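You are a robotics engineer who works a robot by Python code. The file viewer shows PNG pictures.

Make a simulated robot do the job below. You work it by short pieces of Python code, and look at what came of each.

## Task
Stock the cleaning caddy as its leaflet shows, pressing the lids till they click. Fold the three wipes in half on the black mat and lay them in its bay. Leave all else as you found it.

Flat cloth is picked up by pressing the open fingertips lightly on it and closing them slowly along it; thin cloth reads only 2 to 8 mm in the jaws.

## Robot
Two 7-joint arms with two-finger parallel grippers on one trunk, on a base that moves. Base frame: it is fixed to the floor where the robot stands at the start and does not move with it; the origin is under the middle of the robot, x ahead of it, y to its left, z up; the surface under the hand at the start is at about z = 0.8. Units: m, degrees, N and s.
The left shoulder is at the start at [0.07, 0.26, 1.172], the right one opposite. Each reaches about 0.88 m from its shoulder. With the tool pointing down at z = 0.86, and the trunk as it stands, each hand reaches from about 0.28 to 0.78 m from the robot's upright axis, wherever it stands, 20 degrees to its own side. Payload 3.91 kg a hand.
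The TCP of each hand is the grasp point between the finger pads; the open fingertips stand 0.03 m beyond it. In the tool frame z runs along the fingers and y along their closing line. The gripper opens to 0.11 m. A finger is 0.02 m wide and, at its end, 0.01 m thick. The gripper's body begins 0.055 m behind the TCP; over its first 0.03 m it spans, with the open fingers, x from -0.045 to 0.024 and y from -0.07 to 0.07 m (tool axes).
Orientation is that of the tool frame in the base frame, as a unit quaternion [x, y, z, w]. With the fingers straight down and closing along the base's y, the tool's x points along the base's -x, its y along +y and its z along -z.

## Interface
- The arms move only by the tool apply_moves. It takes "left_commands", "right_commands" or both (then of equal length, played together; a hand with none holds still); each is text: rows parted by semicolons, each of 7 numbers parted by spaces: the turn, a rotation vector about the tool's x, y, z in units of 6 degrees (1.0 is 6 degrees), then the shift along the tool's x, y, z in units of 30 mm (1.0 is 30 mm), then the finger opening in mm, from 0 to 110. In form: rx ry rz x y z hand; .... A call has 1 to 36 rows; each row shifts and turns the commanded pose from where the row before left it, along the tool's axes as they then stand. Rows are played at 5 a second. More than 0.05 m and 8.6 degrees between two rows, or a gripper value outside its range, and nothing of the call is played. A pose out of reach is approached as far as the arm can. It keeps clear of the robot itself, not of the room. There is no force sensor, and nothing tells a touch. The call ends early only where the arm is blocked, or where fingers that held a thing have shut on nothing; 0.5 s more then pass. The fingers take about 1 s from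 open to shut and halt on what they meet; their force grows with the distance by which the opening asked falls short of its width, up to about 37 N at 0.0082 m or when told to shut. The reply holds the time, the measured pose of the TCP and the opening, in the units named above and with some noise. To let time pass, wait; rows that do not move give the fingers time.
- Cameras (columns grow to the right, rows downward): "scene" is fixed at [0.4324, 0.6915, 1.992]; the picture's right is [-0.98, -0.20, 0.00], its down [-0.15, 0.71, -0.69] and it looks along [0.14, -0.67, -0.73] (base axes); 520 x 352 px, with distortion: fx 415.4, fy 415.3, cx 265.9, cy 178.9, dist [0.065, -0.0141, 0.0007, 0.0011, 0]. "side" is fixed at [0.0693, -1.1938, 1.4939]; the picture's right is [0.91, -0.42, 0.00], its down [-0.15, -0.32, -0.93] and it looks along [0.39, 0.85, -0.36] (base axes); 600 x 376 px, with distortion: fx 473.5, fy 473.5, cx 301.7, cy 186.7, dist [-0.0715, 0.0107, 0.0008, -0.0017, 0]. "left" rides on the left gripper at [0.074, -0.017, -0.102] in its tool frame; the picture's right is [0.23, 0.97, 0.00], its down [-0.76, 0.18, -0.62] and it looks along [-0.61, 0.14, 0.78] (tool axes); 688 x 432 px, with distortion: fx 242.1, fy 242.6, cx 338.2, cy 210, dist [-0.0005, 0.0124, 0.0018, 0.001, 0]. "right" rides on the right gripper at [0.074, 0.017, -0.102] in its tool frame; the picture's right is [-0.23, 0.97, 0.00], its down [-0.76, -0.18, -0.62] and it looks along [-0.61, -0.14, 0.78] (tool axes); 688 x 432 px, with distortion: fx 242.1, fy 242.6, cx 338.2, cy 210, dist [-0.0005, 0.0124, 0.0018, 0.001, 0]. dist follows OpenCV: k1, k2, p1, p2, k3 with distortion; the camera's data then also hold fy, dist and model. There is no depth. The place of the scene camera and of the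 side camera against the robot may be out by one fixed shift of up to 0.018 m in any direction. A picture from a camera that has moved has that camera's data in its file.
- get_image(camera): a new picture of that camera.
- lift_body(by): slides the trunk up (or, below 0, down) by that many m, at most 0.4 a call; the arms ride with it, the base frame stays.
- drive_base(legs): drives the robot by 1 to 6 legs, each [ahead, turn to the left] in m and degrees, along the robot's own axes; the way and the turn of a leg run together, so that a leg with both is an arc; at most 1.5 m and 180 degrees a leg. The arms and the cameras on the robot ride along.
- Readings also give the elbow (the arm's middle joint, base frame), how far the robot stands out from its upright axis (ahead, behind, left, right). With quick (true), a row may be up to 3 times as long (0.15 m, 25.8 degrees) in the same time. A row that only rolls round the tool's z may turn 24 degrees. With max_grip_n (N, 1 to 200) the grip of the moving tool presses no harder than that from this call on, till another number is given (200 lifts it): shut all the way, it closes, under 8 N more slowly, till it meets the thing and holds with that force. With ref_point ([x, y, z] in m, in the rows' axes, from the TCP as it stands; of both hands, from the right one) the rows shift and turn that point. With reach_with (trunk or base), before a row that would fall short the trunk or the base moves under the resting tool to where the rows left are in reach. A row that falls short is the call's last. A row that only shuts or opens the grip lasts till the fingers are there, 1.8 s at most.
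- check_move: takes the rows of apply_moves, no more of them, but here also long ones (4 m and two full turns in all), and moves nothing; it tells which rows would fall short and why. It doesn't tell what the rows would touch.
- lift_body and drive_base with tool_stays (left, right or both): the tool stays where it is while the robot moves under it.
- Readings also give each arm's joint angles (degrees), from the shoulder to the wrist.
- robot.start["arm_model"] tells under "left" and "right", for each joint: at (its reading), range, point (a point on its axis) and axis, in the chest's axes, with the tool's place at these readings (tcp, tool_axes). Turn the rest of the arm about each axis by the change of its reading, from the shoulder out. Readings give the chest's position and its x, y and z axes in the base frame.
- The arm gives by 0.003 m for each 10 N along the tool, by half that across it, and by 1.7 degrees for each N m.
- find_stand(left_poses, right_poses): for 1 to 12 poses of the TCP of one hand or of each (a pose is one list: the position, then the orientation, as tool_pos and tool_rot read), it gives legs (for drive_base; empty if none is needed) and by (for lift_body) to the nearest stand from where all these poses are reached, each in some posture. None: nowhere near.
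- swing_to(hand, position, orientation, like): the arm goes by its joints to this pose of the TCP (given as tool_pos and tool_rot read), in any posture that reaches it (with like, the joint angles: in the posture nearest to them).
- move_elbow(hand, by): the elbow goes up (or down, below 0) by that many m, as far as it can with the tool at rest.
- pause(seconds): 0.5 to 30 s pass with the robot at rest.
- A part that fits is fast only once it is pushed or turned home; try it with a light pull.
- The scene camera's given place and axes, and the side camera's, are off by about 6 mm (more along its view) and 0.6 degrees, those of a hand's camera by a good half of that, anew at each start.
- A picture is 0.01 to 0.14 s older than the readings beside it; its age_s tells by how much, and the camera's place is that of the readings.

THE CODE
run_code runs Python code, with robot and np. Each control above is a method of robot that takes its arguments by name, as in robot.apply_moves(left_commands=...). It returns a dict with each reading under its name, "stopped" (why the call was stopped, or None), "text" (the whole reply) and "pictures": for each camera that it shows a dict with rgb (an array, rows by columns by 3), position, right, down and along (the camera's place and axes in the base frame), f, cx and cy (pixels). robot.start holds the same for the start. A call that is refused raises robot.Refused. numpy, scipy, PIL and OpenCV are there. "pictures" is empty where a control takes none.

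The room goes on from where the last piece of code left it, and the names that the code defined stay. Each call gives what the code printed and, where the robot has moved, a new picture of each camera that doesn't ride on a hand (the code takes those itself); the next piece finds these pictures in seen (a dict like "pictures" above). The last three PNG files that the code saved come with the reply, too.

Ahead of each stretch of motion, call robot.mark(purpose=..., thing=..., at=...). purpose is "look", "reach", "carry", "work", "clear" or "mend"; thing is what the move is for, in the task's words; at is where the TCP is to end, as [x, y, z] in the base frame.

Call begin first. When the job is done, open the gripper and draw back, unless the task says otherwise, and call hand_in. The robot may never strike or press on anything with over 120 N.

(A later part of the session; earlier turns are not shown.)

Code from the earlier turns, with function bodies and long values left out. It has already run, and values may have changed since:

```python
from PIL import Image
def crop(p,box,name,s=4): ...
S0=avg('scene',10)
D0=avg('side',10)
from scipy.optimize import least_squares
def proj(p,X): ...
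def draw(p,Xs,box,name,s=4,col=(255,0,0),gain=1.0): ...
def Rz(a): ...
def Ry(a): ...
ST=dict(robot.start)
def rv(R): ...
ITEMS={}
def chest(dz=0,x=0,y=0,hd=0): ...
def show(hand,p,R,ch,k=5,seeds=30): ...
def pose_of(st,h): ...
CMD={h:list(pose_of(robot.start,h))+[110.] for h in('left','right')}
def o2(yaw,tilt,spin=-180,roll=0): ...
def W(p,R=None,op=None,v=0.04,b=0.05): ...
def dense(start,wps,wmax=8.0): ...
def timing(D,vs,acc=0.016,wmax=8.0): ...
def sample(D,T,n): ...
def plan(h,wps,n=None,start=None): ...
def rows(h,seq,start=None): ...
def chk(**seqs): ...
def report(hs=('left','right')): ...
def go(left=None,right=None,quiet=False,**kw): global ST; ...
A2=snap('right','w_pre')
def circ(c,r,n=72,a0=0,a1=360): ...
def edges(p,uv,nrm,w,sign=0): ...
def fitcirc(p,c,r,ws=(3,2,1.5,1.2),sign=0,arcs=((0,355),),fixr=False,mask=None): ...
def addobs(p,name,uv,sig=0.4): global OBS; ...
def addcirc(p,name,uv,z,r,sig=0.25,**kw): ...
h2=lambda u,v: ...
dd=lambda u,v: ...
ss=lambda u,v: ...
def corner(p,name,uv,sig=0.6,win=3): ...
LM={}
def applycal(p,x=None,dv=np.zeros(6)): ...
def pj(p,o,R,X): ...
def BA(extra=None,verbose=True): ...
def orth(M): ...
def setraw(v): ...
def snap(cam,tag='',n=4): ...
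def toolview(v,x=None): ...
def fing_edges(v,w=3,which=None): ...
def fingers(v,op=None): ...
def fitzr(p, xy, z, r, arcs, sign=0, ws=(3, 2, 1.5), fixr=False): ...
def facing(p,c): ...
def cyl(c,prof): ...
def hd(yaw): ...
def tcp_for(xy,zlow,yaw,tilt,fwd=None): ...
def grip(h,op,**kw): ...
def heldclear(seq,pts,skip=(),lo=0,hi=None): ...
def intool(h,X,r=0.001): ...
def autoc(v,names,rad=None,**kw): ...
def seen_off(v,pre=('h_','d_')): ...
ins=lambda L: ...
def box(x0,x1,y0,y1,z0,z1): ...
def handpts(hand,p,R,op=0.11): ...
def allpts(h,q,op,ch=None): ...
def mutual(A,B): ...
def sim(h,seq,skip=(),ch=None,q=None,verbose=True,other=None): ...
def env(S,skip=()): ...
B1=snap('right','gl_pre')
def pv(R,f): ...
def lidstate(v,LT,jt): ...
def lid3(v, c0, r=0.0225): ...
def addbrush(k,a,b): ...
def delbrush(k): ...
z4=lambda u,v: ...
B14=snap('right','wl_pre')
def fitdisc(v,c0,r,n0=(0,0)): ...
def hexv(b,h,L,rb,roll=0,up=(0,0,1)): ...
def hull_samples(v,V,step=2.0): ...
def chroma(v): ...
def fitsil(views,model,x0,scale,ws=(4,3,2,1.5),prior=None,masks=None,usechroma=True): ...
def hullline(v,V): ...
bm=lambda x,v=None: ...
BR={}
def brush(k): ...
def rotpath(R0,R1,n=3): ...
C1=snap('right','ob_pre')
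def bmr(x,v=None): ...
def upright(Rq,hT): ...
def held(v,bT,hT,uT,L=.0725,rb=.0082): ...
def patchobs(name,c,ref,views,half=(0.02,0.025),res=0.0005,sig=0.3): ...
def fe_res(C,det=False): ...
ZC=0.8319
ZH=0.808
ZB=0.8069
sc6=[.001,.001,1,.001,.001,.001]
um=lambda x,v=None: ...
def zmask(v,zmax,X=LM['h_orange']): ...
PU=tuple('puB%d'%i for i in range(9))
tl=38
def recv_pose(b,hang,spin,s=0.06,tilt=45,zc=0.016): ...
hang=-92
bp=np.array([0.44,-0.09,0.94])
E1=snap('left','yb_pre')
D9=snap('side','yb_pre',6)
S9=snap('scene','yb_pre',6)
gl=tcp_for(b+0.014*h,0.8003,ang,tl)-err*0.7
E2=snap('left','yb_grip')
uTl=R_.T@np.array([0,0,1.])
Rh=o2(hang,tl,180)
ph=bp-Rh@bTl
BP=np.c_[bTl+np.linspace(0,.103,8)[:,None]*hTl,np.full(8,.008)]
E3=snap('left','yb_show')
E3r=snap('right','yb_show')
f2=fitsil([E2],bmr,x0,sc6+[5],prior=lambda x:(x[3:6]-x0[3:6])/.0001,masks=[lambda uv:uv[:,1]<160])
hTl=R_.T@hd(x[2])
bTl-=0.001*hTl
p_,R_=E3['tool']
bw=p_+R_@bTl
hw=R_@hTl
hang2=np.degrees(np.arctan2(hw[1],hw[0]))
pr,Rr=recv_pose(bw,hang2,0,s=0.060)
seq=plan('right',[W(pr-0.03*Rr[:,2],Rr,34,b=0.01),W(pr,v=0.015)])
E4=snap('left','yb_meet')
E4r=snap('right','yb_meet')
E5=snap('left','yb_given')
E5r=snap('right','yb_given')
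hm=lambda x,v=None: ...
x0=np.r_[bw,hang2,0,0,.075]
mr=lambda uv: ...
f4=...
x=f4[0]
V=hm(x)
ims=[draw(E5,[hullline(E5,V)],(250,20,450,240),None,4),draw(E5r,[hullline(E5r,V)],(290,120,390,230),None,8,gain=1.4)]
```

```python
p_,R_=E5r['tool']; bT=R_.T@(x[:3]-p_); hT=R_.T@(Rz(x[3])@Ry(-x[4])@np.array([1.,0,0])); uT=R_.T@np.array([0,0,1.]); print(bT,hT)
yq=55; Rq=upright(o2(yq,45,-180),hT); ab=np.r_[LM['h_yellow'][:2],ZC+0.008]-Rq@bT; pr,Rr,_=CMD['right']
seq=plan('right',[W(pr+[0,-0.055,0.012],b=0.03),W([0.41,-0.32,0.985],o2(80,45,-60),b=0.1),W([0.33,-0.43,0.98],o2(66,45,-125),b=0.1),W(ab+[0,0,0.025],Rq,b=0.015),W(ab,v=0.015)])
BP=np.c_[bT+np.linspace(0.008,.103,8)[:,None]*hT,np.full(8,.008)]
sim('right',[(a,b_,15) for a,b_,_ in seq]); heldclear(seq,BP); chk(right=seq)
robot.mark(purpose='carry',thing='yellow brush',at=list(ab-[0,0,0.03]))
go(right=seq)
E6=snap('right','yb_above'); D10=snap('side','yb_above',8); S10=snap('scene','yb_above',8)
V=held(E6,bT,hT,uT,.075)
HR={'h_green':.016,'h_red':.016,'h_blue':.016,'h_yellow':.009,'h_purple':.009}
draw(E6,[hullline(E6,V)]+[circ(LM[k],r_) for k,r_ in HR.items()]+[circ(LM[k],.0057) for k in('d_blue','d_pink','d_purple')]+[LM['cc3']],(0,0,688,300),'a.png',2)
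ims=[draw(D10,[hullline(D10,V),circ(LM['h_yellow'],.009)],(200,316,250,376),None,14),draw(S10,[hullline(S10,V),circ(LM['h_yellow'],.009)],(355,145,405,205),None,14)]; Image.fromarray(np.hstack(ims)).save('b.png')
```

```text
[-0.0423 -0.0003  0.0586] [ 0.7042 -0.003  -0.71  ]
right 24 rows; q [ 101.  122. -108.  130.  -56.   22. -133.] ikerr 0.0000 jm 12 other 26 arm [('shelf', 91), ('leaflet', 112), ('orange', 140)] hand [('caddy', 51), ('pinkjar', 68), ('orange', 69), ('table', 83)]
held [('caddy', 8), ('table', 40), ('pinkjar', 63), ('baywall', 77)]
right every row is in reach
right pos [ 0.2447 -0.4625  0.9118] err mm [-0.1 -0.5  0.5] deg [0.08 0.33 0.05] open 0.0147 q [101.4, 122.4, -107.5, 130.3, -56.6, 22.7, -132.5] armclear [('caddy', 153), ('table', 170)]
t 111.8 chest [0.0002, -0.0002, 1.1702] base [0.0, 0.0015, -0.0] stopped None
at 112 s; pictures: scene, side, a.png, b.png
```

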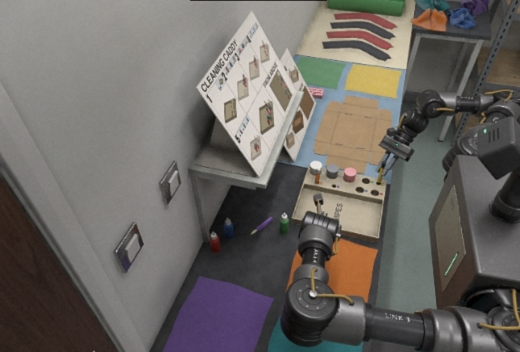

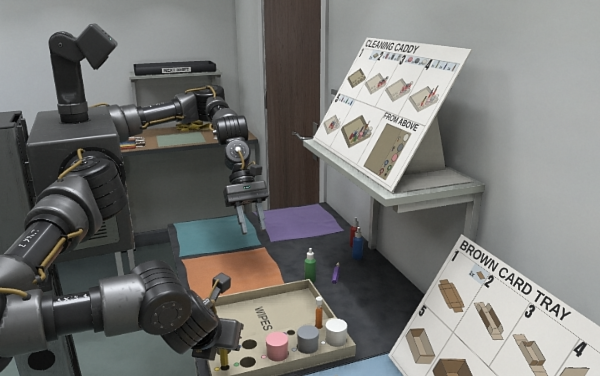

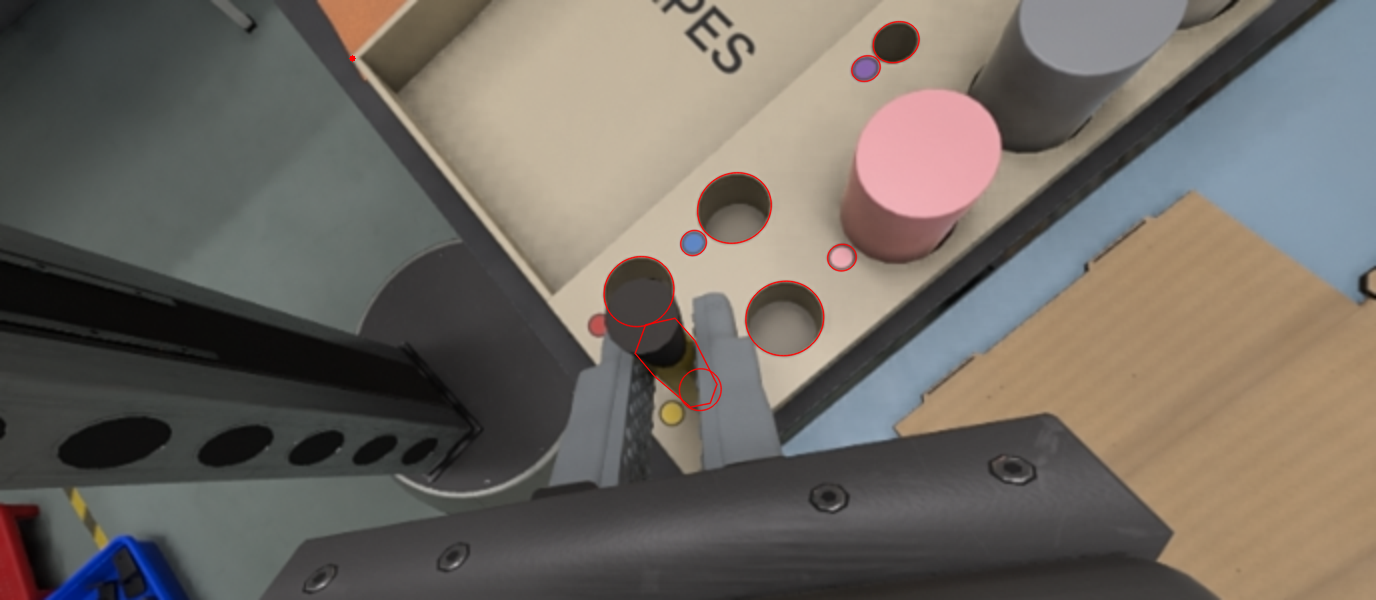

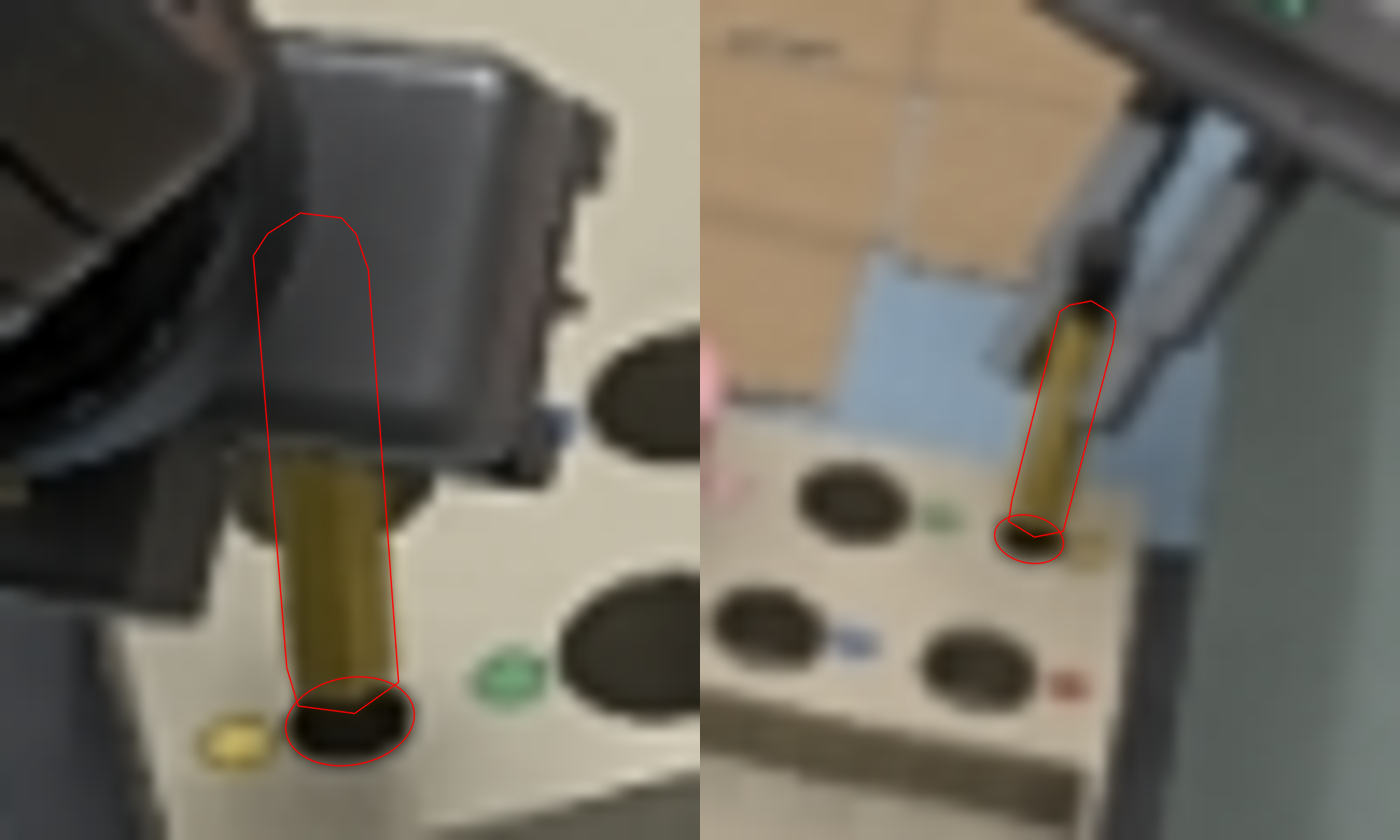

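```python
Xs=autoc(E6,['h_blue','h_green','h_purple','d_purple','d_blue','d_pink'])
addcirc(E6,'d_yellow',h2(672,412),ZC,.0057,sign=1)
for v in(S10,): autoc(v,['h_red','h_blue','h_green'],ws=(1.5,1.2,1.0))
autoc(S9,['h_yellow','h_red','h_blue','h_green'],ws=(1.5,1.2,1.0)); autoc(D9,['h_yellow','h_red','h_blue','h_green'],ws=(1.5,1.2,1.0))
BA(fe_res,verbose=False); print({k:LM[k] for k in('h_yellow','d_yellow','h_red','h_blue','h_green','h_purple','d_purple')})
off=seen_off(E6)
hy2=LM['d_yellow']+(LM['h_purple']-LM['d_purple'])*[1,1,0]; print('hole from dot',hy2)
p_,R_=E6['tool']; print('butt-hole',p_+R_@bT-off-LM['h_yellow'],p_+R_@bT-off-hy2,R_@hT)
draw(E6,[hullline(E6,held(E6,bT,hT,uT,.075)),circ(LM['h_yellow']+off,.009)],(290,120,390,230),'a.png',8,gain=1.8);
```

```text
yb_above right h_blue [ 0.3174 -0.4067  0.8316] r 0.0159 e 0.09 71
yb_above right h_green [ 0.2966 -0.457   0.8316] r 0.0160 e 0.06 70
yb_above right h_purple [ 0.4127 -0.4077  0.8314] r 0.0090 e 0.08 71
yb_above right d_purple [ 0.397  -0.4062  0.8317] r 0.0057 e 0.08 71
yb_above right d_blue [ 0.2948 -0.4043  0.8316] r 0.0056 e 0.10 71
yb_above right d_pink [ 0.3313 -0.456   0.8316] r 0.0059 e 0.10 68
yb_above right d_yellow [ 0.2351 -0.451   0.8319] r 0.0060 e 0.10 71
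yb_above scene h_red [ 0.2629 -0.4017  0.8316] r 0.0146 e 0.06 71
yb_above scene h_blue [ 0.3176 -0.4066  0.8316] r 0.0147 e 0.06 71
yb_above scene h_green [ 0.2972 -0.457   0.8316] r 0.0148 e 0.08 71
yb_pre scene h_yellow [ 0.2508 -0.4525  0.8316] r 0.0083 e 0.08 71
yb_pre scene h_red [ 0.2629 -0.4018  0.8316] r 0.0147 e 0.06 71
yb_pre scene h_blue [ 0.3175 -0.4067  0.8316] r 0.0147 e 0.06 71
yb_pre scene h_green [ 0.2972 -0.4569  0.8316] r 0.0148 e 0.08 71
yb_pre side h_yellow [ 0.2509 -0.4524  0.8316] r 0.0085 e 0.09 71
yb_pre side h_red [ 0.2629 -0.4013  0.8316] r 0.0157 e 0.08 71
yb_pre side h_blue [ 0.3179 -0.4065  0.8316] r 0.0157 e 0.06 71
yb_pre side h_green [ 0.2968 -0.4568  0.8316] r 0.0157 e 0.08 71
left [-3.8  0.4 -1.9] [ 0.28 -0.32 -0.21] sd [0.4 0.5 0.5] [0.14 0.11 0.08]
right [ 1.1  4.2 -0.2] [ 0.27 -0.03 -0.35] sd [0.2 0.3 0.4] [0.06 0.05 0.04]
scene [-7.4  1.2 10. ] [-0.32  0.11 -0.77] sd [4.1 4.7 2.4] [0.18 0.15 0.1 ]
side [5.5 1.8 8.2] [-0.27 -0.19 -0.32] sd [1.7 1.9 1.5] [0.09 0.08 0.09]
{'h_yellow': array([ 0.2508, -0.4526,  0.8316]), 'd_yellow': array([ 0.2352, -0.451 ,  0.8316]), 'h_red': array([ 0.2628, -0.4016,  0.8316]), 'h_blue': array([ 0.3176, -0.4068,  0.8316]), 'h_green': array([ 0.2968, -0.457 ,  0.8316]), 'h_purple': array([ 0.4131, -0.4078,  0.8314]), 'd_purple': array([ 0.3973, -0.4063,  0.8317])}
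offs [[-0.2, 0.0], [-0.2, 0.1], [-0.3, 0.1], [-0.3, 0.1], [-0.2, 0.0], [-0.1, 0.1], [-0.1, 0.1]]
hole from dot [ 0.2509 -0.4525  0.8316]
butt-hole [-0.0004 -0.0004  0.0088] [-0.0005 -0.0005  0.0088] [ 0.0068 -0.0003  1.    ]
at 112 s; pictures: a.png
```

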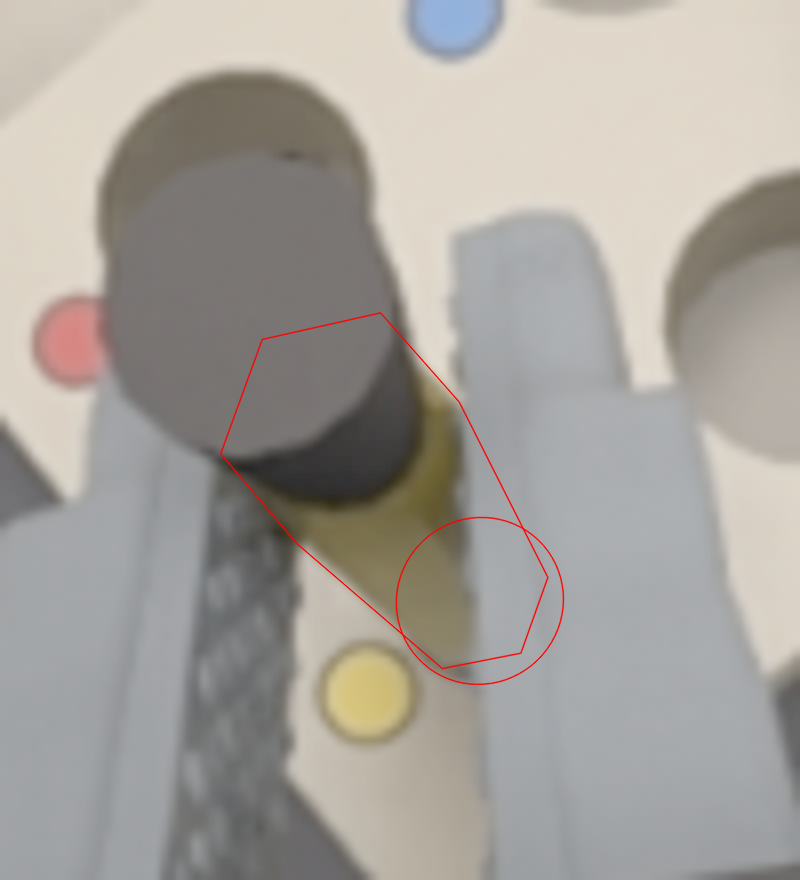

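```python
def insert(h,corr,gap,depth=0.0225,first=0.004):
    p=CMD[h][0]+np.r_[corr,0]
    go(**{h:plan(h,[W(p+[0,0,-gap+0.004],v=0.005,b=0.001),W(p+[0,0,-gap-first],v=0.004)])})
    e=ST[h+'_tool_pos'][2]-CMD[h][0][2]
    if e>0.0013: print('RESISTANCE',e); return False
    go(**{h:plan(h,[W(p+[0,0,-gap-depth],v=0.008)])}); return True
ok=insert('right',[0.0004,0.0004],0.0088)
D11=snap('side','yb_in'); E7=snap('right','yb_in')
ims=[draw(D11,[circ(LM['h_yellow'],.009)],(200,316,250,376),None,14),draw(E7,[],(290,120,390,225),None,8,gain=1.6)]; Image.fromarray(np.hstack(ims)).save('a.png')
```

```text
right pos [ 0.245  -0.4622  0.8985] err mm [-0.2 -0.6 -0. ] deg [0.04 0.42 0.07] open 0.0147 q [101.5, 122.0, -110.9, 129.3, -54.8, 21.3, -134.2] armclear [('caddy', 140), ('table', 157)]
t 112.9 chest [0.0001, -0.0003, 1.1704] base [0.0, 0.0015, -0.0] stopped None
right pos [ 0.2454 -0.4621  0.8802] err mm [ 0.2 -0.5  0.2] deg [0.04 0.42 0.07] open 0.0147 q [101.9, 121.4, -115.5, 127.7, -52.2, 19.8, -136.6] armclear [('caddy', 123), ('table', 138)]
t 113.9 chest [0.0002, -0.0004, 1.1704] base [0.0, 0.0015, -0.0] stopped None
at 114 s; pictures: scene, side, a.png
```

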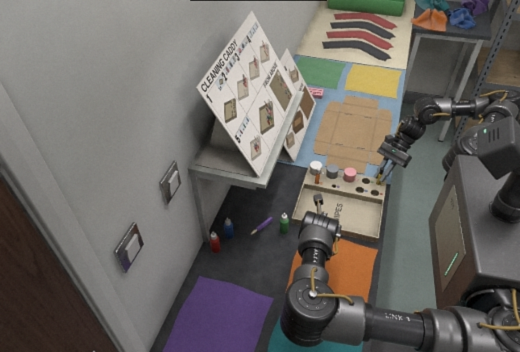

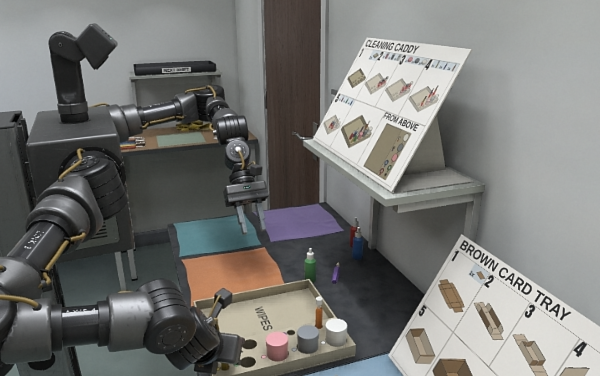

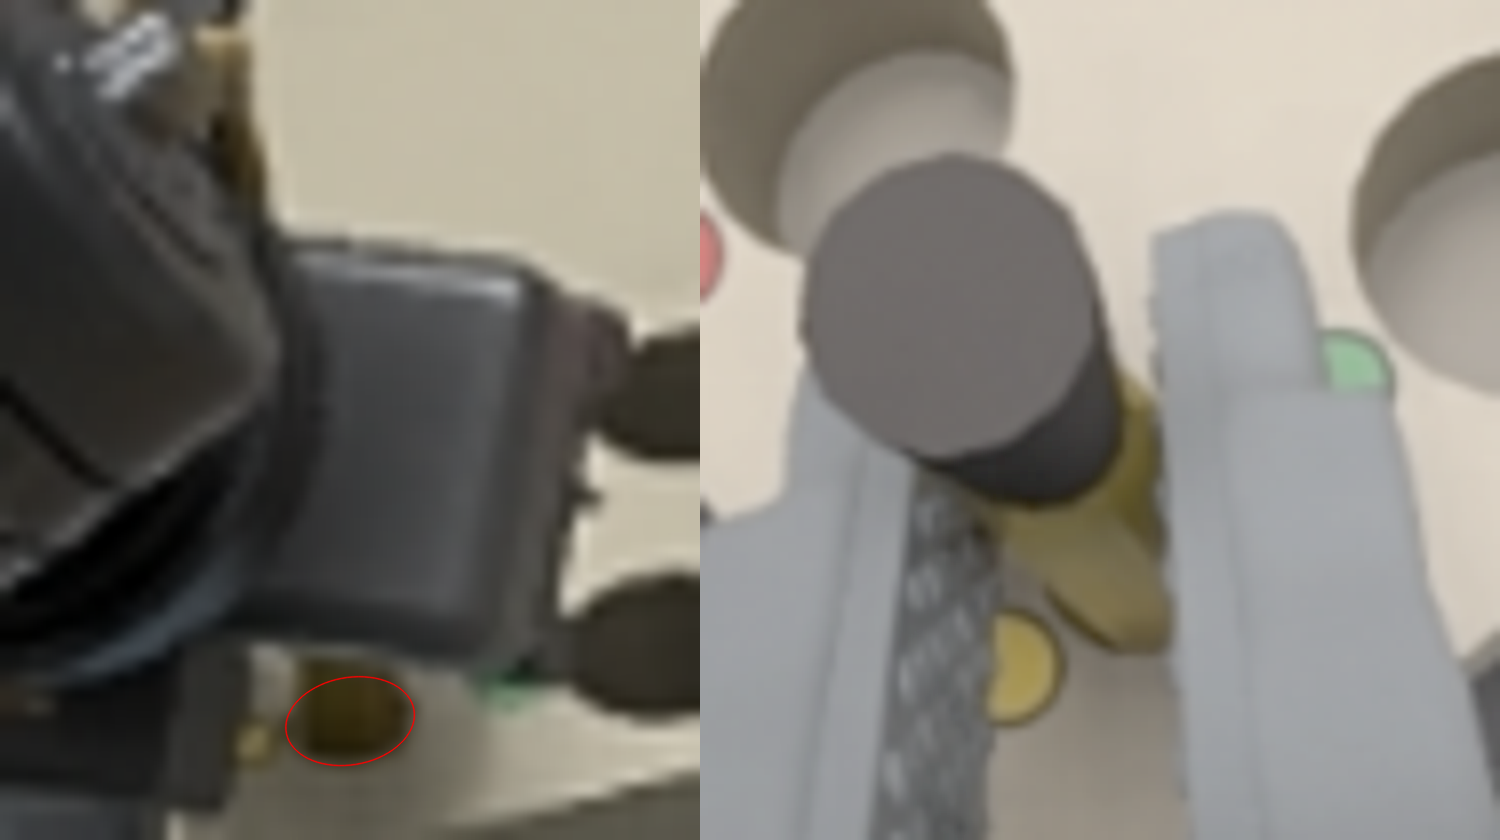

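```python
p=CMD['right'][0]
robot.mark(purpose='clear',thing='yellow brush',at=list(p+[-0.01,-0.02,0.07]))
grip('right',34,quiet=True)
ITEMS['yellow']=(*LM['h_yellow'][:2],.009,.915); ITEMS['green']=(*LM['b_green'][:2],.015,.899)
ITEMS['red']=(*LM['b_red'][:2],.015,.899); ITEMS['blue']=(*LM['b_blue'][:2],.015,.899)
b,h,ang=brush('purple'); tp=40
g=tcp_for(b+0.014*h,0.8003,ang,tp); Rg=o2(ang,tp)
seqR=plan('right',[W(p+[-0.012,-0.017,0.05],b=0.03),W(p+[0.02,-0.01,0.095],b=0.05),W([0.45,-0.40,0.975],o2(55,42),b=0.1),W(g-0.10*Rg[:,2]+[0.01,0,0.015],Rg,36,b=0.04),W(g-0.03*Rg[:,2],v=0.03)]); q=sim('right',seqR)
q=sim('right',plan('right',[W(g)],start=seqR[-1]),q=q,skip=('table',)+PU)
bT=Rg.T@(b-g); hang=86; bp=np.array([0.44,-0.25,0.96]); Rh=o2(hang,tp); ph=bp-Rh@bT
seq=plan('right',[W(g+[-0.012,-0.02,0.05],b=0.03),W(g+[-0.04,-0.05,0.14],b=0.06),W(ph,Rh)],start=[g,Rg,15]); q1=sim('right',seq,q=q,skip=('table',)+PU)
heldclear(seq,np.c_[bT+np.linspace(0.008,.1,8)[:,None]*(Rg.T@h),np.full(8,.008)],('table',)+PU)
pr,Rr=recv_pose(bp,hang,-180)
q2=sim('left',plan('left',[W(pr-0.05*Rr[:,2],Rr),W(pr)]),other=q1)
bT2=Rr.T@(bp-pr)
for yq in(-75,-90):
    Rq=o2(yq,45,0); pl=np.r_[LM['h_purple'][:2],ZH]-Rq@bT2
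    sim('left',plan('left',[W(pr+[0,0.03,0.02]),W(pr+[-0.01,0.0,0.03],o2(-90,45,-240),b=0.1),W([0.42,-0.28,0.98],o2(yq,45,-300),b=0.1),W(pl+[0,0,0.06],Rq),W(pl)],start=[pr,Rr,15]),q=q2)
```

```text
right 17 rows; q [  85.   49. -105.   96.  -31.    1. -100.] ikerr 0.0001 jm 13 other 144 arm [('shelf', 23), ('leaflet', 50), ('rails', 62)] hand [('yellow', 6), ('puB0', 16), ('puB1', 20), ('green', 20)]
right 3 rows; q [  82.   45. -106.   92.  -29.    1. -101.] ikerr 0.0001 jm 41 other 144 arm [('shelf', 52), ('orange', 64), ('green', 64)] hand [('green', 10), ('baywall', 19), ('caddy', 100), ('orange', 105)]
right 10 rows; q [ 103.   65. -103.  124.  -48.   20. -109.] ikerr 0.0001 jm 20 other 103 arm [('shelf', 19), ('leaflet', 43), ('orange', 66)] hand [('shelf', 10), ('green', 14), ('baywall', 27), ('leaflet', 36)]
held [('green', 42), ('blue', 55), ('baywall', 62), ('red', 112)]
left 5 rows; q [ 94.   2. -98.  98. -37.   1. -87.] ikerr 0.0001 jm 25 other 17 arm [('shelf', 101), ('leaflet', 124), ('rails', 127)] hand [('green', 90), ('shelf', 104), ('baywall', 114), ('leaflet', 126)]
left 29 rows; q [ 72. -21. -95.  64. -53. -10.  89.] ikerr 0.1649 jm 2 other 118 arm [('baywall', 50), ('table', 81), ('green', 93)] hand [('greyjar', 19), ('caddy', 20), ('pinkjar', 27), ('orange', 35)]
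left 27 rows; q [ 65. -21. -79.  59. -59. -10.  61.] ikerr 0.1225 jm 2 other 117 arm [('baywall', 65), ('shelf', 75), ('green', 86)] hand [('greyjar', 18), ('caddy', 20), ('pinkjar', 26), ('orange', 34)]
at 115 s; pictures: scene, side
```

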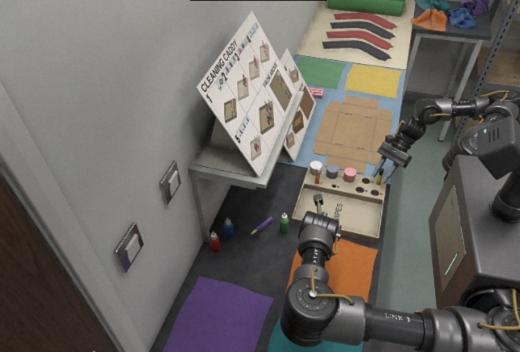

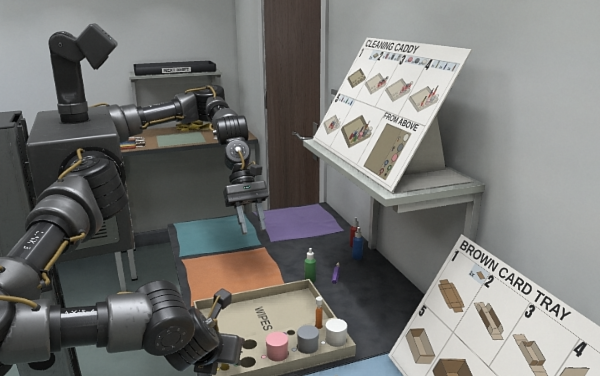

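```python
def cylv(c,r,z0,z1,n=24): return np.vstack([circ(np.r_[c[:2],z],r,n+1)[:-1] for z in(z0,z1)])
def cyl_samples_fix(): pass
def fitcyl(views,c,r,z0,z1,ws=(3,2,1.5),fixr=False,zs=None,masks=None):
    # fit a vertical cylinder's two outline generators (and so its axis)
    x=np.r_[c[:2],r]
    def gens(v,x):
        d_=v['position'][:2]-x[:2]; D=np.linalg.norm(d_); a=np.arctan2(d_[1],d_[0]); da=np.arccos(x[2]/D)
        return [np.c_[np.tile(x[:2]+x[2]*np.array([np.cos(a+s_*da),np.sin(a+s_*da)]),(14,1)),np.linspace(z0,z1,14)] for s_ in(-1,1)]
    for w in ws:
        S=[]
        for k,v in enumerate(views):
            for i,G in enumerate(gens(v,x)):
                uv=proj(v,G); tg=uv[-1]-uv[0]; N=np.tile(np.array([tg[1],-tg[0]])/np.linalg.norm(tg),(len(uv),1)); E,ok=edges(chroma(v),uv,N,w)
                if masks and masks[k] is not None: ok&=masks[k](uv)
                S.append((v,i,ok,N,E))
        f=lambda x:np.r_[np.concatenate([((proj(v,gens(v,x)[i])-E)*N).sum(1)[ok] for v,i,ok,N,E in S]),(x[2]-r)/(1e-5 if fixr else .002)]
        sol=least_squares(f,x,x_scale=.001,loss='cauchy',f_scale=.5); x=sol.x
    return x,round(float(np.median(np.abs(sol.fun))),2),len(sol.fun)
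BO={}
BO['green']=fitcyl([A2,C1,E3,E3r,B1],LM['b_green'],.0148,0.812,0.855); BO['blue']=fitcyl([E1,E2,B14,E3r],LM['b_blue'],.0148,0.812,0.855); BO['red']=fitcyl([E1,E2,E3r],LM['b_red'],.0148,0.812,0.855); print(BO)
bprof=[(0.800,.0148),(0.862,.0148),(0.868,.009),(0.884,.0085),(0.898,.003)]
ims=[draw(E3r,sum([cyl(BO[k][0],bprof) for k in BO],[]),(30,0,200,195),None,5,gain=1.3),draw(E1,sum([cyl(BO[k][0],bprof) for k in BO],[]),(390,0,688,160),None,3,gain=1.3)]
Image.fromarray(ims[0]).save('a.png'); Image.fromarray(ims[1]).save('b.png')
```

```text
{'green': (array([ 0.5663, -0.1884,  0.0148]), 0.3, 134), 'blue': (array([ 0.7499, -0.1325,  0.0151]), 0.37, 105), 'red': (array([ 0.7799, -0.0678,  0.0146]), 0.21, 62)}
at 115 s; pictures: a.png, b.png
```

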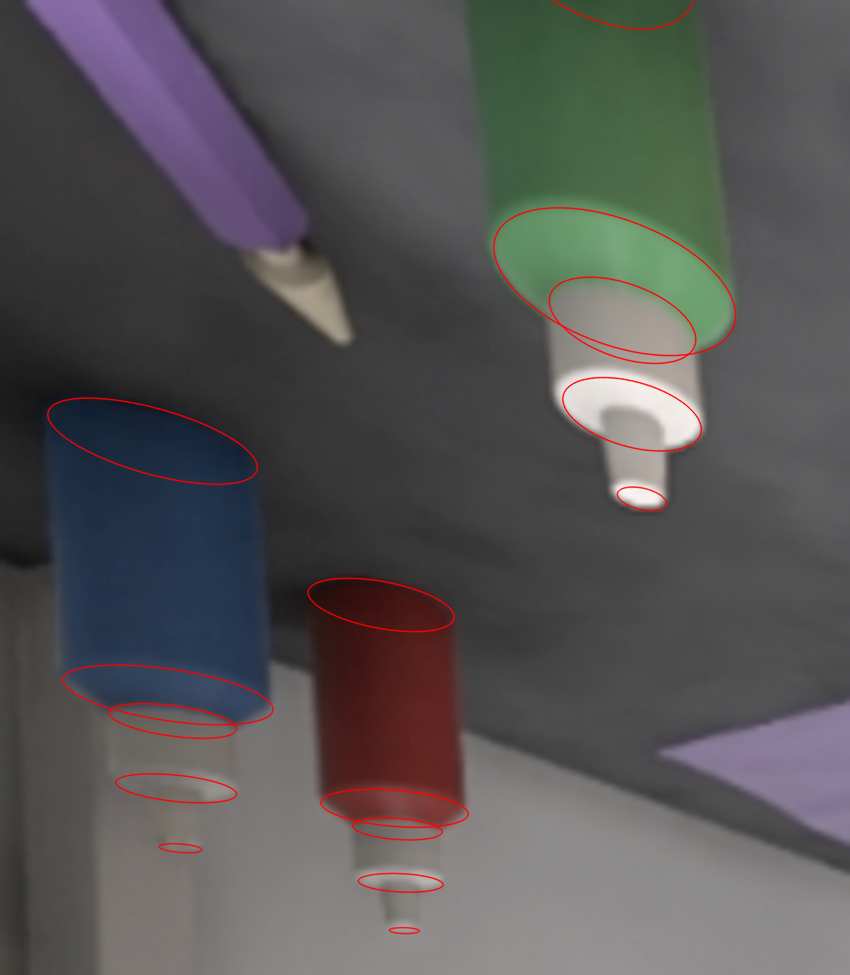

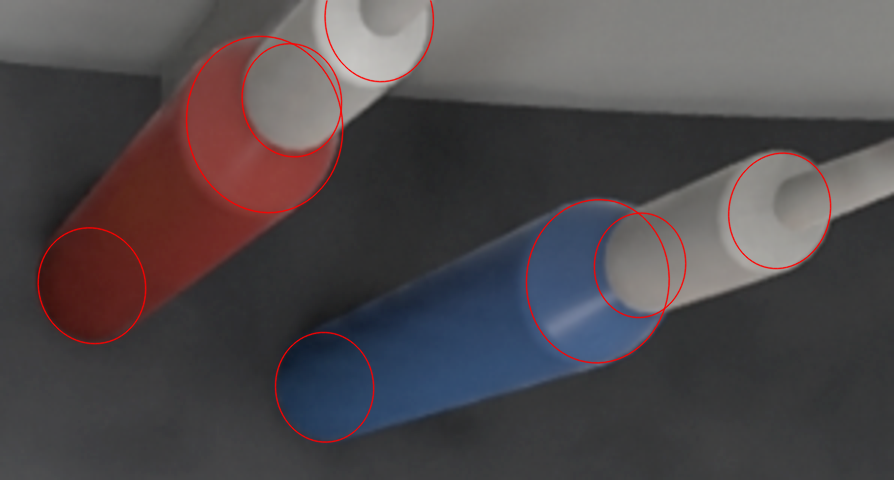

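```python
def setbottle(k,xy,z0=0.8):
    ITEMS[k]=(*xy[:2],.015,z0+.064); ITEMS[k+'C']=(*xy[:2],.009,z0+.085); ITEMS[k+'T']=(*xy[:2],.004,z0+.099)
def delbottle(k):
    for s_ in('','C','T'): ITEMS.pop(k+s_,None)
BK=lambda k:(k,k+'C',k+'T')
for k in BO: setbottle(k,BO[k][0])
tp=43; g=tcp_for(b+0.014*h,0.8003,ang,tp); Rg=o2(ang,tp)
seqR=plan('right',[W(p+[-0.012,-0.017,0.05],b=0.03),W(p+[0.02,-0.01,0.095],b=0.05),W([0.46,-0.38,0.965],o2(55,44),b=0.08),W(g+[-0.045,-0.06,0.075],Rg,36,b=0.04),W(g-0.03*Rg[:,2],v=0.03)]); q=sim('right',seqR)
q=sim('right',plan('right',[W(g)],start=seqR[-1]),q=q,skip=('table',)+PU)
bT=Rg.T@(b-g); hang=86; bp=np.array([0.44,-0.25,0.96]); Rh=o2(hang,tp); ph=bp-Rh@bT
seq=plan('right',[W(g+[-0.015,-0.022,0.04],b=0.03),W([0.535,-0.30,0.92],o2(62,tp),b=0.06),W(ph,Rh)],start=[g,Rg,15]); q1=sim('right',seq,q=q,skip=('table',)+PU)
heldclear(seq,np.c_[bT+np.linspace(0.008,.1,8)[:,None]*(Rg.T@h),np.full(8,.008)],('table',)+PU)
for HB in(-22,-28):
    ch=chest(0,0,0,HB); Z=Rz(HB); print('== heading',HB)
    yq=-80; Rq=o2(yq,45,0); pl=np.r_[LM['h_purple'][:2],ZH]-Rq@bT2
    st=[Z@(pr+[0,0.04,0.02]),Z@Rr,15]
    qa=sim('left',plan('left',[W(st[0]+[0.02,0,0.0],o2(-102,45,-240),b=0.1),W([0.39,-0.33,0.98],o2(yq-10,45,-300),b=0.1),W(pl+[0,0,0.06],Rq),W(pl)],start=st),q=q2,ch=ch,other=[100,90,-110,110,-50,20,-110])
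    for k,yw,tt in(('red',-25,40),('red',-35,40),('blue',-35,42),('blue',-45,45)):
        gb=tcp_for(BO[k][0],0.836,yw,tt); Rb=o2(yw,tt,-180); print(k,yw,tt)
        qb=sim('left',plan('left',[W(gb-0.08*Rb[:,2]),W(gb)],start=[gb-0.1*Rb[:,2],Rb,45]),q=[85,5,-105,65,-45,-25,-50],ch=ch,skip=BK(k),other=[100,90,-110,110,-50,20,-110])
    for k,yw in(('red',-75),('red',-90),('blue',-80)):
        gb=tcp_for(LM['h_'+k],0.844,yw,42); Rb=o2(yw,42,-180); print(k,'place',yw)
        sim('left',plan('left',[W(gb+[0,0,0.06]),W(gb)],start=[gb+[0,0.05,0.08],Rb,30]),q=q2,ch=ch,other=[100,90,-110,110,-50,20,-110])
```

```text
right 17 rows; q [  85.   50. -108.   96.  -26.    2. -101.] ikerr 0.0001 jm 13 other 146 arm [('shelf', 50), ('orange', 51), ('rails', 75)] hand [('yellow', 5), ('puB0', 15), ('puB1', 21), ('green', 22)]
right 3 rows; q [  82.   46. -108.   92.  -24.    2. -101.] ikerr 0.0001 jm 39 other 146 arm [('orange', 51), ('baywall', 62), ('shelf', 65)] hand [('baywall', 14), ('green', 19), ('greenC', 20), ('greenT', 25)]
right 9 rows; q [ 104.   66. -107.  123.  -44.   21. -111.] ikerr 0.0002 jm 21 other 104 arm [('shelf', 48), ('orange', 53), ('baywall', 70)] hand [('baywall', 21), ('greenC', 27), ('green', 29), ('greenT', 30)]
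held [('greenT', 0), ('greenC', 11), ('green', 22), ('baywall', 45)]
== heading -22
left 30 rows; q [ 67.  -7. -78.  80. -49. -37.  91.] ikerr 0.0001 jm 16 other 217 arm [('shelf', 91), ('orange', 108), ('leaflet', 111)] hand [('greyjar', 19), ('caddy', 20), ('pinkjar', 26), ('orange', 36)]
red -25 40
left 5 rows; q [  87.   28. -105.   76.  -43.  -27.  -51.] ikerr 0.0002 jm 27 other 404 arm [('rails', 40), ('shelf', 44), ('leaflet', 70)] hand [('blue', 20), ('blueC', 25), ('legs', 29), ('wall', 30)]
red -35 40
left 5 rows; q [  87.   31. -106.   76.  -37.  -19.  -62.] ikerr 0.0001 jm 36 other 404 arm [('rails', 63), ('shelf', 70), ('redT', 80)] hand [('blue', 22), ('wall', 26), ('blueC', 27), ('blueT', 32)]
blue -35 42
left 5 rows; q [  86.   24. -106.   77.  -38.  -26.  -57.] ikerr 0.0002 jm 34 other 404 arm [('shelf', 30), ('rails', 30), ('leaflet', 57)] hand [('red', 18), ('rails', 23), ('redC', 24), ('redT', 29)]
blue -45 45
left 5 rows; q [  86.   27. -108.   79.  -29.  -20.  -69.] ikerr 0.0001 jm 39 other 404 arm [('rails', 51), ('shelf', 58), ('redT', 83)] hand [('red', 14), ('redC', 20), ('redT', 25), ('legs', 30)]
red place -75
left 5 rows; q [ 67. -20. -86.  90. -66. -53. -55.] ikerr 0.0117 jm 2 other 137 arm [('baywall', 103), ('yellow', 116), ('caddy', 118)] hand [('caddy', 13), ('yellow', 23), ('baywall', 35), ('table', 44)]
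red place -90
left 5 rows; q [  86.  -18. -106.   93.  -41.  -31.  -58.] ikerr 0.0001 jm 5 other 142 arm [('shelf', 94), ('baywall', 105), ('leaflet', 116)] hand [('caddy', 13), ('yellow', 28), ('baywall', 31), ('table', 44)]
blue place -80
left 5 rows; q [  86.  -17. -106.   89.  -43.  -33.  -53.] ikerr 0.0001 jm 6 other 150 arm [('shelf', 90), ('leaflet', 112), ('baywall', 114)] hand [('caddy', 13), ('pinkjar', 22), ('yellow', 44), ('table', 44)]
== heading -28
left 30 rows; q [ 69.   1. -80.  87. -50. -39.  98.] ikerr 0.0002 jm 23 other 275 arm [('shelf', 64), ('rails', 84), ('leaflet', 90)] hand [('greyjar', 19), ('caddy', 20), ('pinkjar', 26), ('orange', 36)]
red -25 40
left 5 rows; q [  87.   38. -105.   84.  -44.  -30.  -48.] ikerr 0.0002 jm 25 other 404 arm [('rails', 40), ('shelf', 45), ('leaflet', 70)] hand [('blue', 20), ('blueC', 25), ('legs', 29), ('wall', 30)]
red -35 40
left 5 rows; q [  87.   40. -106.   84.  -38.  -23.  -60.] ikerr 0.0001 jm 35 other 404 arm [('rails', 63), ('shelf', 70), ('redT', 80)] hand [('blue', 22), ('wall', 26), ('blueC', 27), ('blueT', 32)]
blue -35 42
left 5 rows; q [  86.   33. -106.   85.  -39.  -29.  -54.] ikerr 0.0002 jm 32 other 404 arm [('rails', 30), ('shelf', 30), ('leaflet', 53)] hand [('red', 18), ('rails', 23), ('redC', 24), ('redT', 29)]
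blue -45 45
left 5 rows; q [  86.   37. -108.   86.  -29.  -24.  -67.] ikerr 0.0001 jm 39 other 404 arm [('rails', 51), ('shelf', 58), ('redT', 83)] hand [('red', 14), ('redC', 20), ('redT', 25), ('legs', 30)]
red place -75
left 5 rows; q [  89.  -20. -108.   97.  -55.  -42.  -27.] ikerr 0.0001 jm 3 other 174 arm [('baywall', 103), ('shelf', 113), ('yellow', 116)] hand [('caddy', 13), ('yellow', 23), ('baywall', 35), ('table', 44)]
red place -90
left 5 rows; q [  86.  -13. -106.   98.  -43.  -35.  -53.] ikerr 0.0001 jm 10 other 178 arm [('shelf', 75), ('leaflet', 95), ('baywall', 105)] hand [('caddy', 13), ('yellow', 28), ('baywall', 31), ('table', 44)]
blue place -80
left 5 rows; q [  87.  -11. -106.   95.  -45.  -36.  -47.] ikerr 0.0001 jm 12 other 201 arm [('shelf', 68), ('leaflet', 89), ('rails', 98)] hand [('caddy', 13), ('pinkjar', 22), ('yellow', 44), ('table', 44)]
at 115 s; pictures: none, as the robot has not moved
```

```python
robot.mark(purpose='reach',thing='purple brush',at=list(g))
go(right=seqR)
F1=snap('right','pb_pre'); D12=snap('side','pb_pre')
x0=BR['purple'][0]
fp=fitsil([F1],bm,x0,sc6,prior=lambda x:(x[3:]-x0[3:])/.0002); print(fp,x0)
draw(F1,[hullline(F1,bm(fp[0]))],(0,0,688,300),'a.png',2,gain=1.3); crop(D12,(190,280,370,376),'b.png',7)
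```

```text
right pos [ 0.6057 -0.2462  0.851 ] err mm [-1.2  0.3 -0. ] deg [ 0.15 -0.05  0.03] open 0.0367 q [84.3, 50.2, -108.1, 96.3, -25.6, 2.0, -101.0] armclear [('orange', 51), ('shelf', 62)]
t 118.7 chest [0.0002, -0.0003, 1.1726] base [0.0, 0.0015, -0.0] stopped None
(array([ 0.6181, -0.2299, 54.9013,  0.0721,  0.0081,  0.8069]), 0.17, 116) [ 0.6181 -0.2304 54.9397  0.0722  0.0081  0.8069]
at 119 s; pictures: scene, side, a.png, b.png
```

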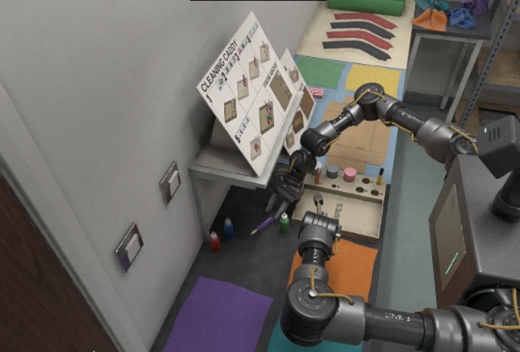

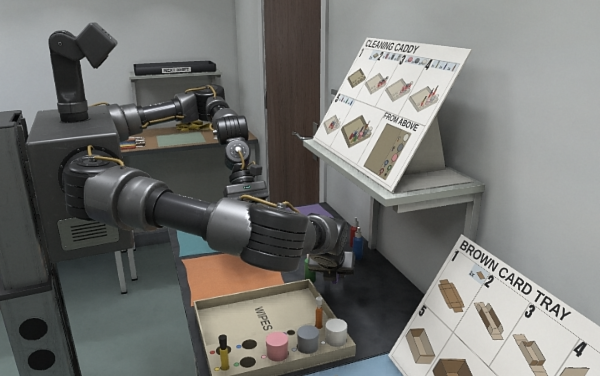

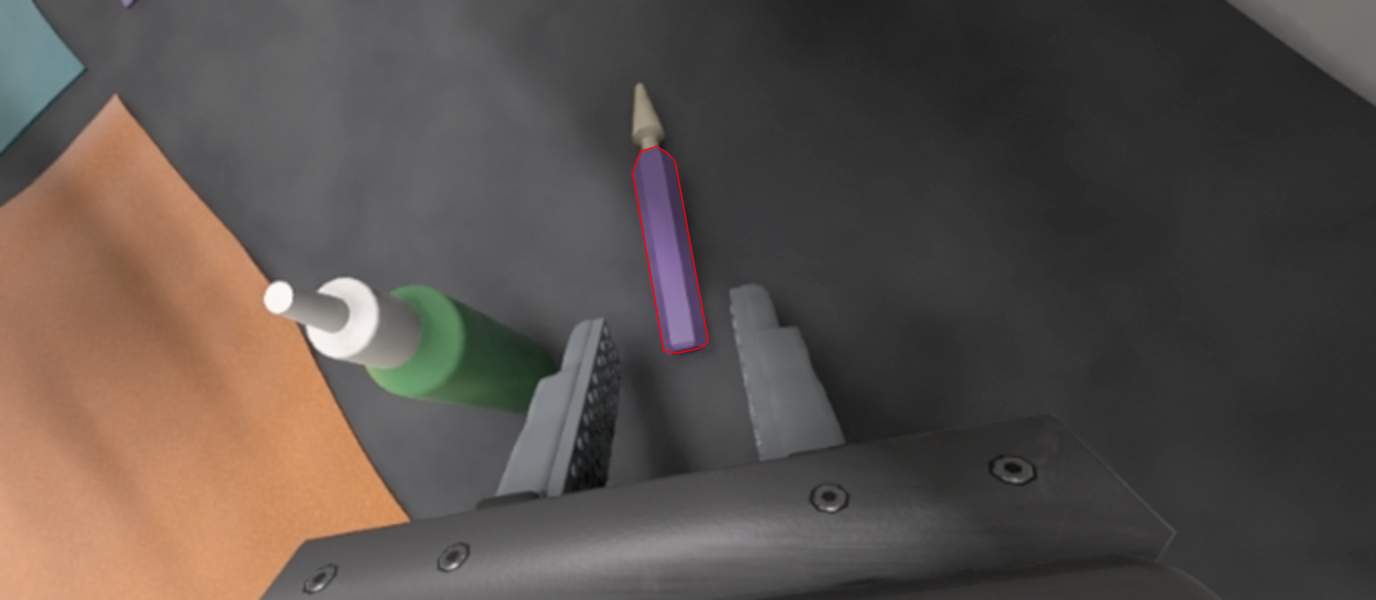

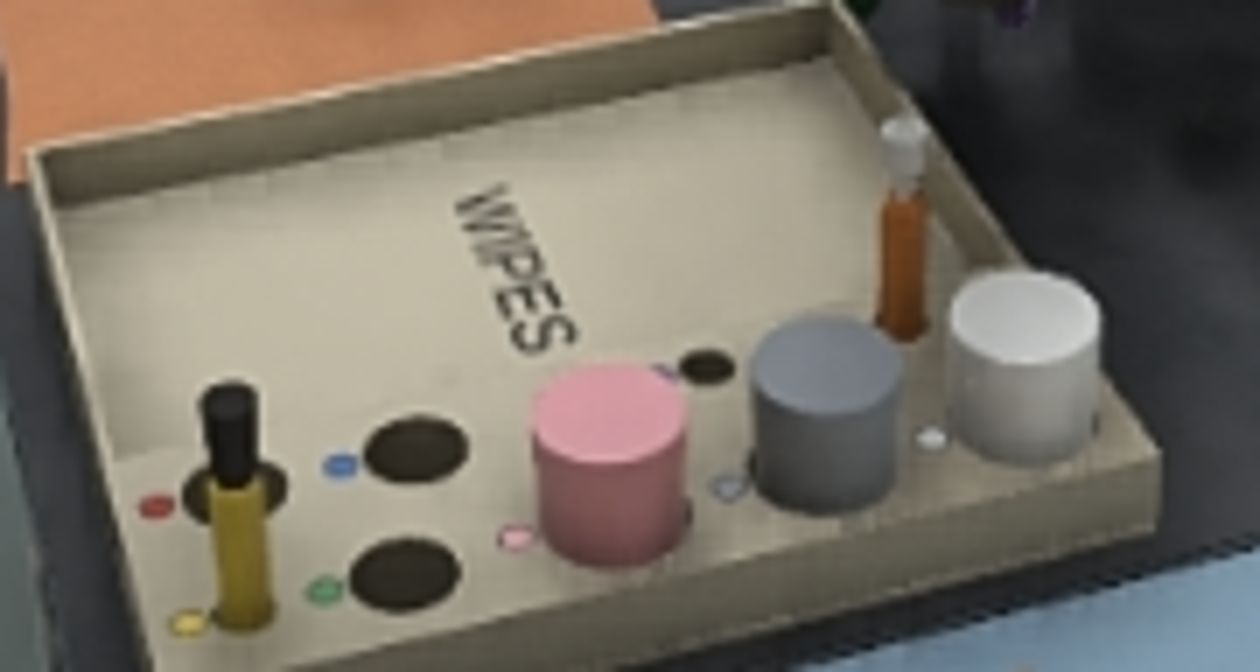

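```python
addobs(F1,'b_green',h2(279,297),0.4)
x=fp[0]; b=np.array([x[0],x[1],ZB]); h=hd(x[2]); err=np.array(ST['right_tool_pos'])-CMD['right'][0]
g=tcp_for(b+0.013*h,0.8003,ang,tp)-err*0.7
go(right=plan('right',[W(g,op=32,v=0.012)]))
grip('right',0,max_grip_n=20)
F2=snap('right','pb_grip')
x0=np.r_[fp[0],0]
f2=fitsil([F2],bmr,x0,sc6+[5],prior=lambda x:(x[3:6]-x0[3:6])/.0001,masks=[lambda uv:uv[:,1]<152]); x=f2[0]; print(f2)
p_,R_=F2['tool']; bTr=R_.T@(np.array([x[0],x[1],x[5]])-p_); hTr=R_.T@hd(x[2]); uTr=R_.T@np.array([0,0,1.]); print(bTr,hTr)
draw(F2,[hullline(F2,bmr(x))],(240,30,440,240),'a.png',4,gain=1.3)
delbrush('pu')
bp=np.array([0.44,-0.25,0.965]); Rh=o2(hang,tp); ph=bp-Rh@bTr
seq=plan('right',[W(g+[-0.012,-0.02,0.04],b=0.03),W([0.555,-0.315,0.925],o2(56,tp),b=0.05),W([0.49,-0.30,0.975],o2(68,tp),b=0.05),W(ph,Rh)]); q1=sim('right',[(a,b_,15) for a,b_,_ in seq],skip=('table',))
BP=np.c_[bTr+np.linspace(0.008,.1,12)[:,None]*hTr,np.full(12,.008)]; heldclear(seq,BP,('table',))
O=allpts('left',ST['left_joint angles'],0.04); print(min(mutual(np.c_[BP[:,:3]@R.T+p,BP[:,3]],O) for p,R,_ in seq))
```

```text
right pos [ 0.6179 -0.2302  0.8291] err mm [-0.9  0.   0. ] deg [0.19 0.1  0.08] open 0.0318 q [81.6, 46.5, -107.9, 92.1, -23.9, 1.9, -101.7] armclear [('orange', 53), ('baywall', 62)]
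t 119.8 chest [0.0003, -0.0002, 1.1726] base [0.0, 0.0015, -0.0] stopped None
right pos [ 0.6177 -0.2306  0.8291] err mm [-1.1 -0.4  0. ] deg [0.19 0.1  0.08] open 0.0147 q [81.6, 46.6, -107.9, 92.1, -23.9, 2.0, -101.7] armclear [('orange', 52), ('baywall', 62)]
t 121.3 chest [0.0003, -0.0002, 1.1726] base [0.0, 0.0015, -0.0] stopped None
(array([ 0.618 , -0.2301, 55.1053,  0.0721,  0.0081,  0.8069,  0.8819]), 0.16, 79)
[-0.0147  0.      0.0166] [ 0.7312 -0.0028  0.6821]
right 10 rows; q [ 103.   66. -105.  123.  -45.   22. -111.] ikerr 0.0001 jm 21 other 107 arm [('shelf', 44), ('orange', 54), ('baywall', 71)] hand [('baywall', 22), ('greenC', 28), ('green', 30), ('greenT', 31)]
held [('greenT', 34), ('greenC', 36), ('green', 44), ('baywall', 54)]
0.029015703872173115
at 121 s; pictures: scene, side, a.png
```

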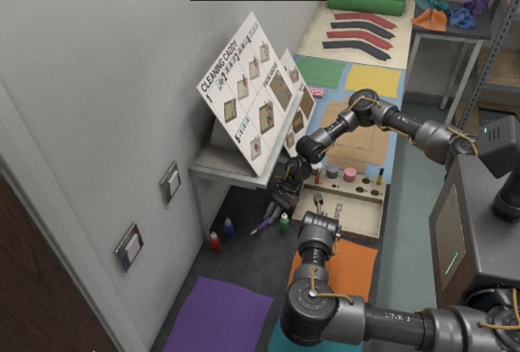

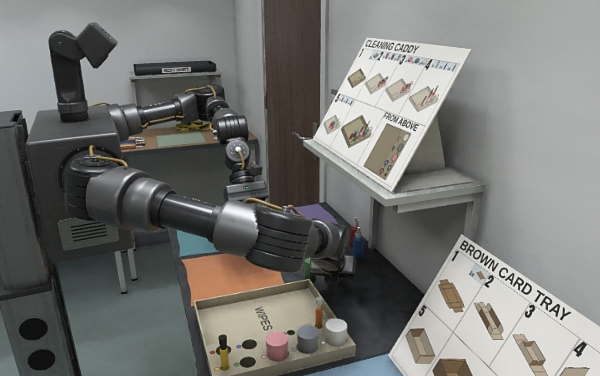

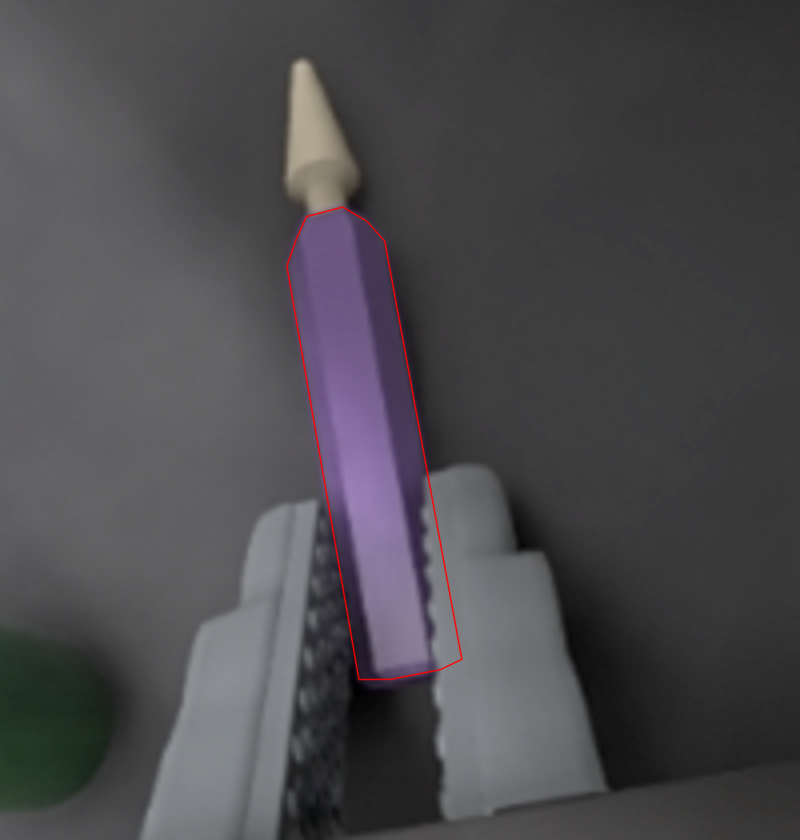

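```python
robot.mark(purpose='carry',thing='purple brush',at=list(ph))
go(right=seq)
F3r=snap('right','pb_show'); F3=snap('left','pb_show')
V=held(F3r,bTr,hTr,uTr,.072)
ims=[draw(F3r,[hullline(F3r,V)],(170,0,520,260),None,2.2),draw(F3,[hullline(F3,V)],(170,0,520,260),None,2.2)]; Image.fromarray(np.hstack(ims)).save('a.png')
p_,R_=F3r['tool']; bw=p_+R_@(bTr-0.0005*hTr); hw=R_@hTr; hang2=np.degrees(np.arctan2(hw[1],hw[0])); print(bw,hw)
pr,Rr=recv_pose(bw,hang2,-180,s=0.059)
seq=plan('left',[W(pr-0.06*Rr[:,2]+[0,0.015,-0.005],Rr,36,b=0.03),W(pr-0.025*Rr[:,2],b=0.01,v=0.03),W(pr,v=0.015)]); sim('left',seq)
Bw=np.c_[bw+np.linspace(0,.1,20)[:,None]*hw,np.full(20,.008)]; print(min(mutual(handpts('left',p,R,o/1000),Bw) for p,R,o in seq))
```

```text
right pos [ 0.439  -0.2509  0.9875] err mm [-0.9 -0.3  0.3] deg [0.26 0.08 0.03] open 0.0147 q [102.6, 66.5, -104.2, 123.4, -45.2, 21.9, -110.7] armclear [('shelf', 97), ('leaflet', 119)]
t 123.7 chest [0.0002, 0.0, 1.1726] base [0.0, 0.0015, -0.0] stopped None
[ 0.439  -0.2508  0.9653] [0.0664 0.9978 0.0014]
left 6 rows; q [ 94.   2. -98.  98. -37.   1. -86.] ikerr 0.0001 jm 25 other 18 arm [('shelf', 102), ('leaflet', 125), ('rails', 128)] hand [('greenT', 105), ('shelf', 105), ('greenC', 108), ('green', 118)]
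0.009047777640170559
at 124 s; pictures: scene, side, a.png
```

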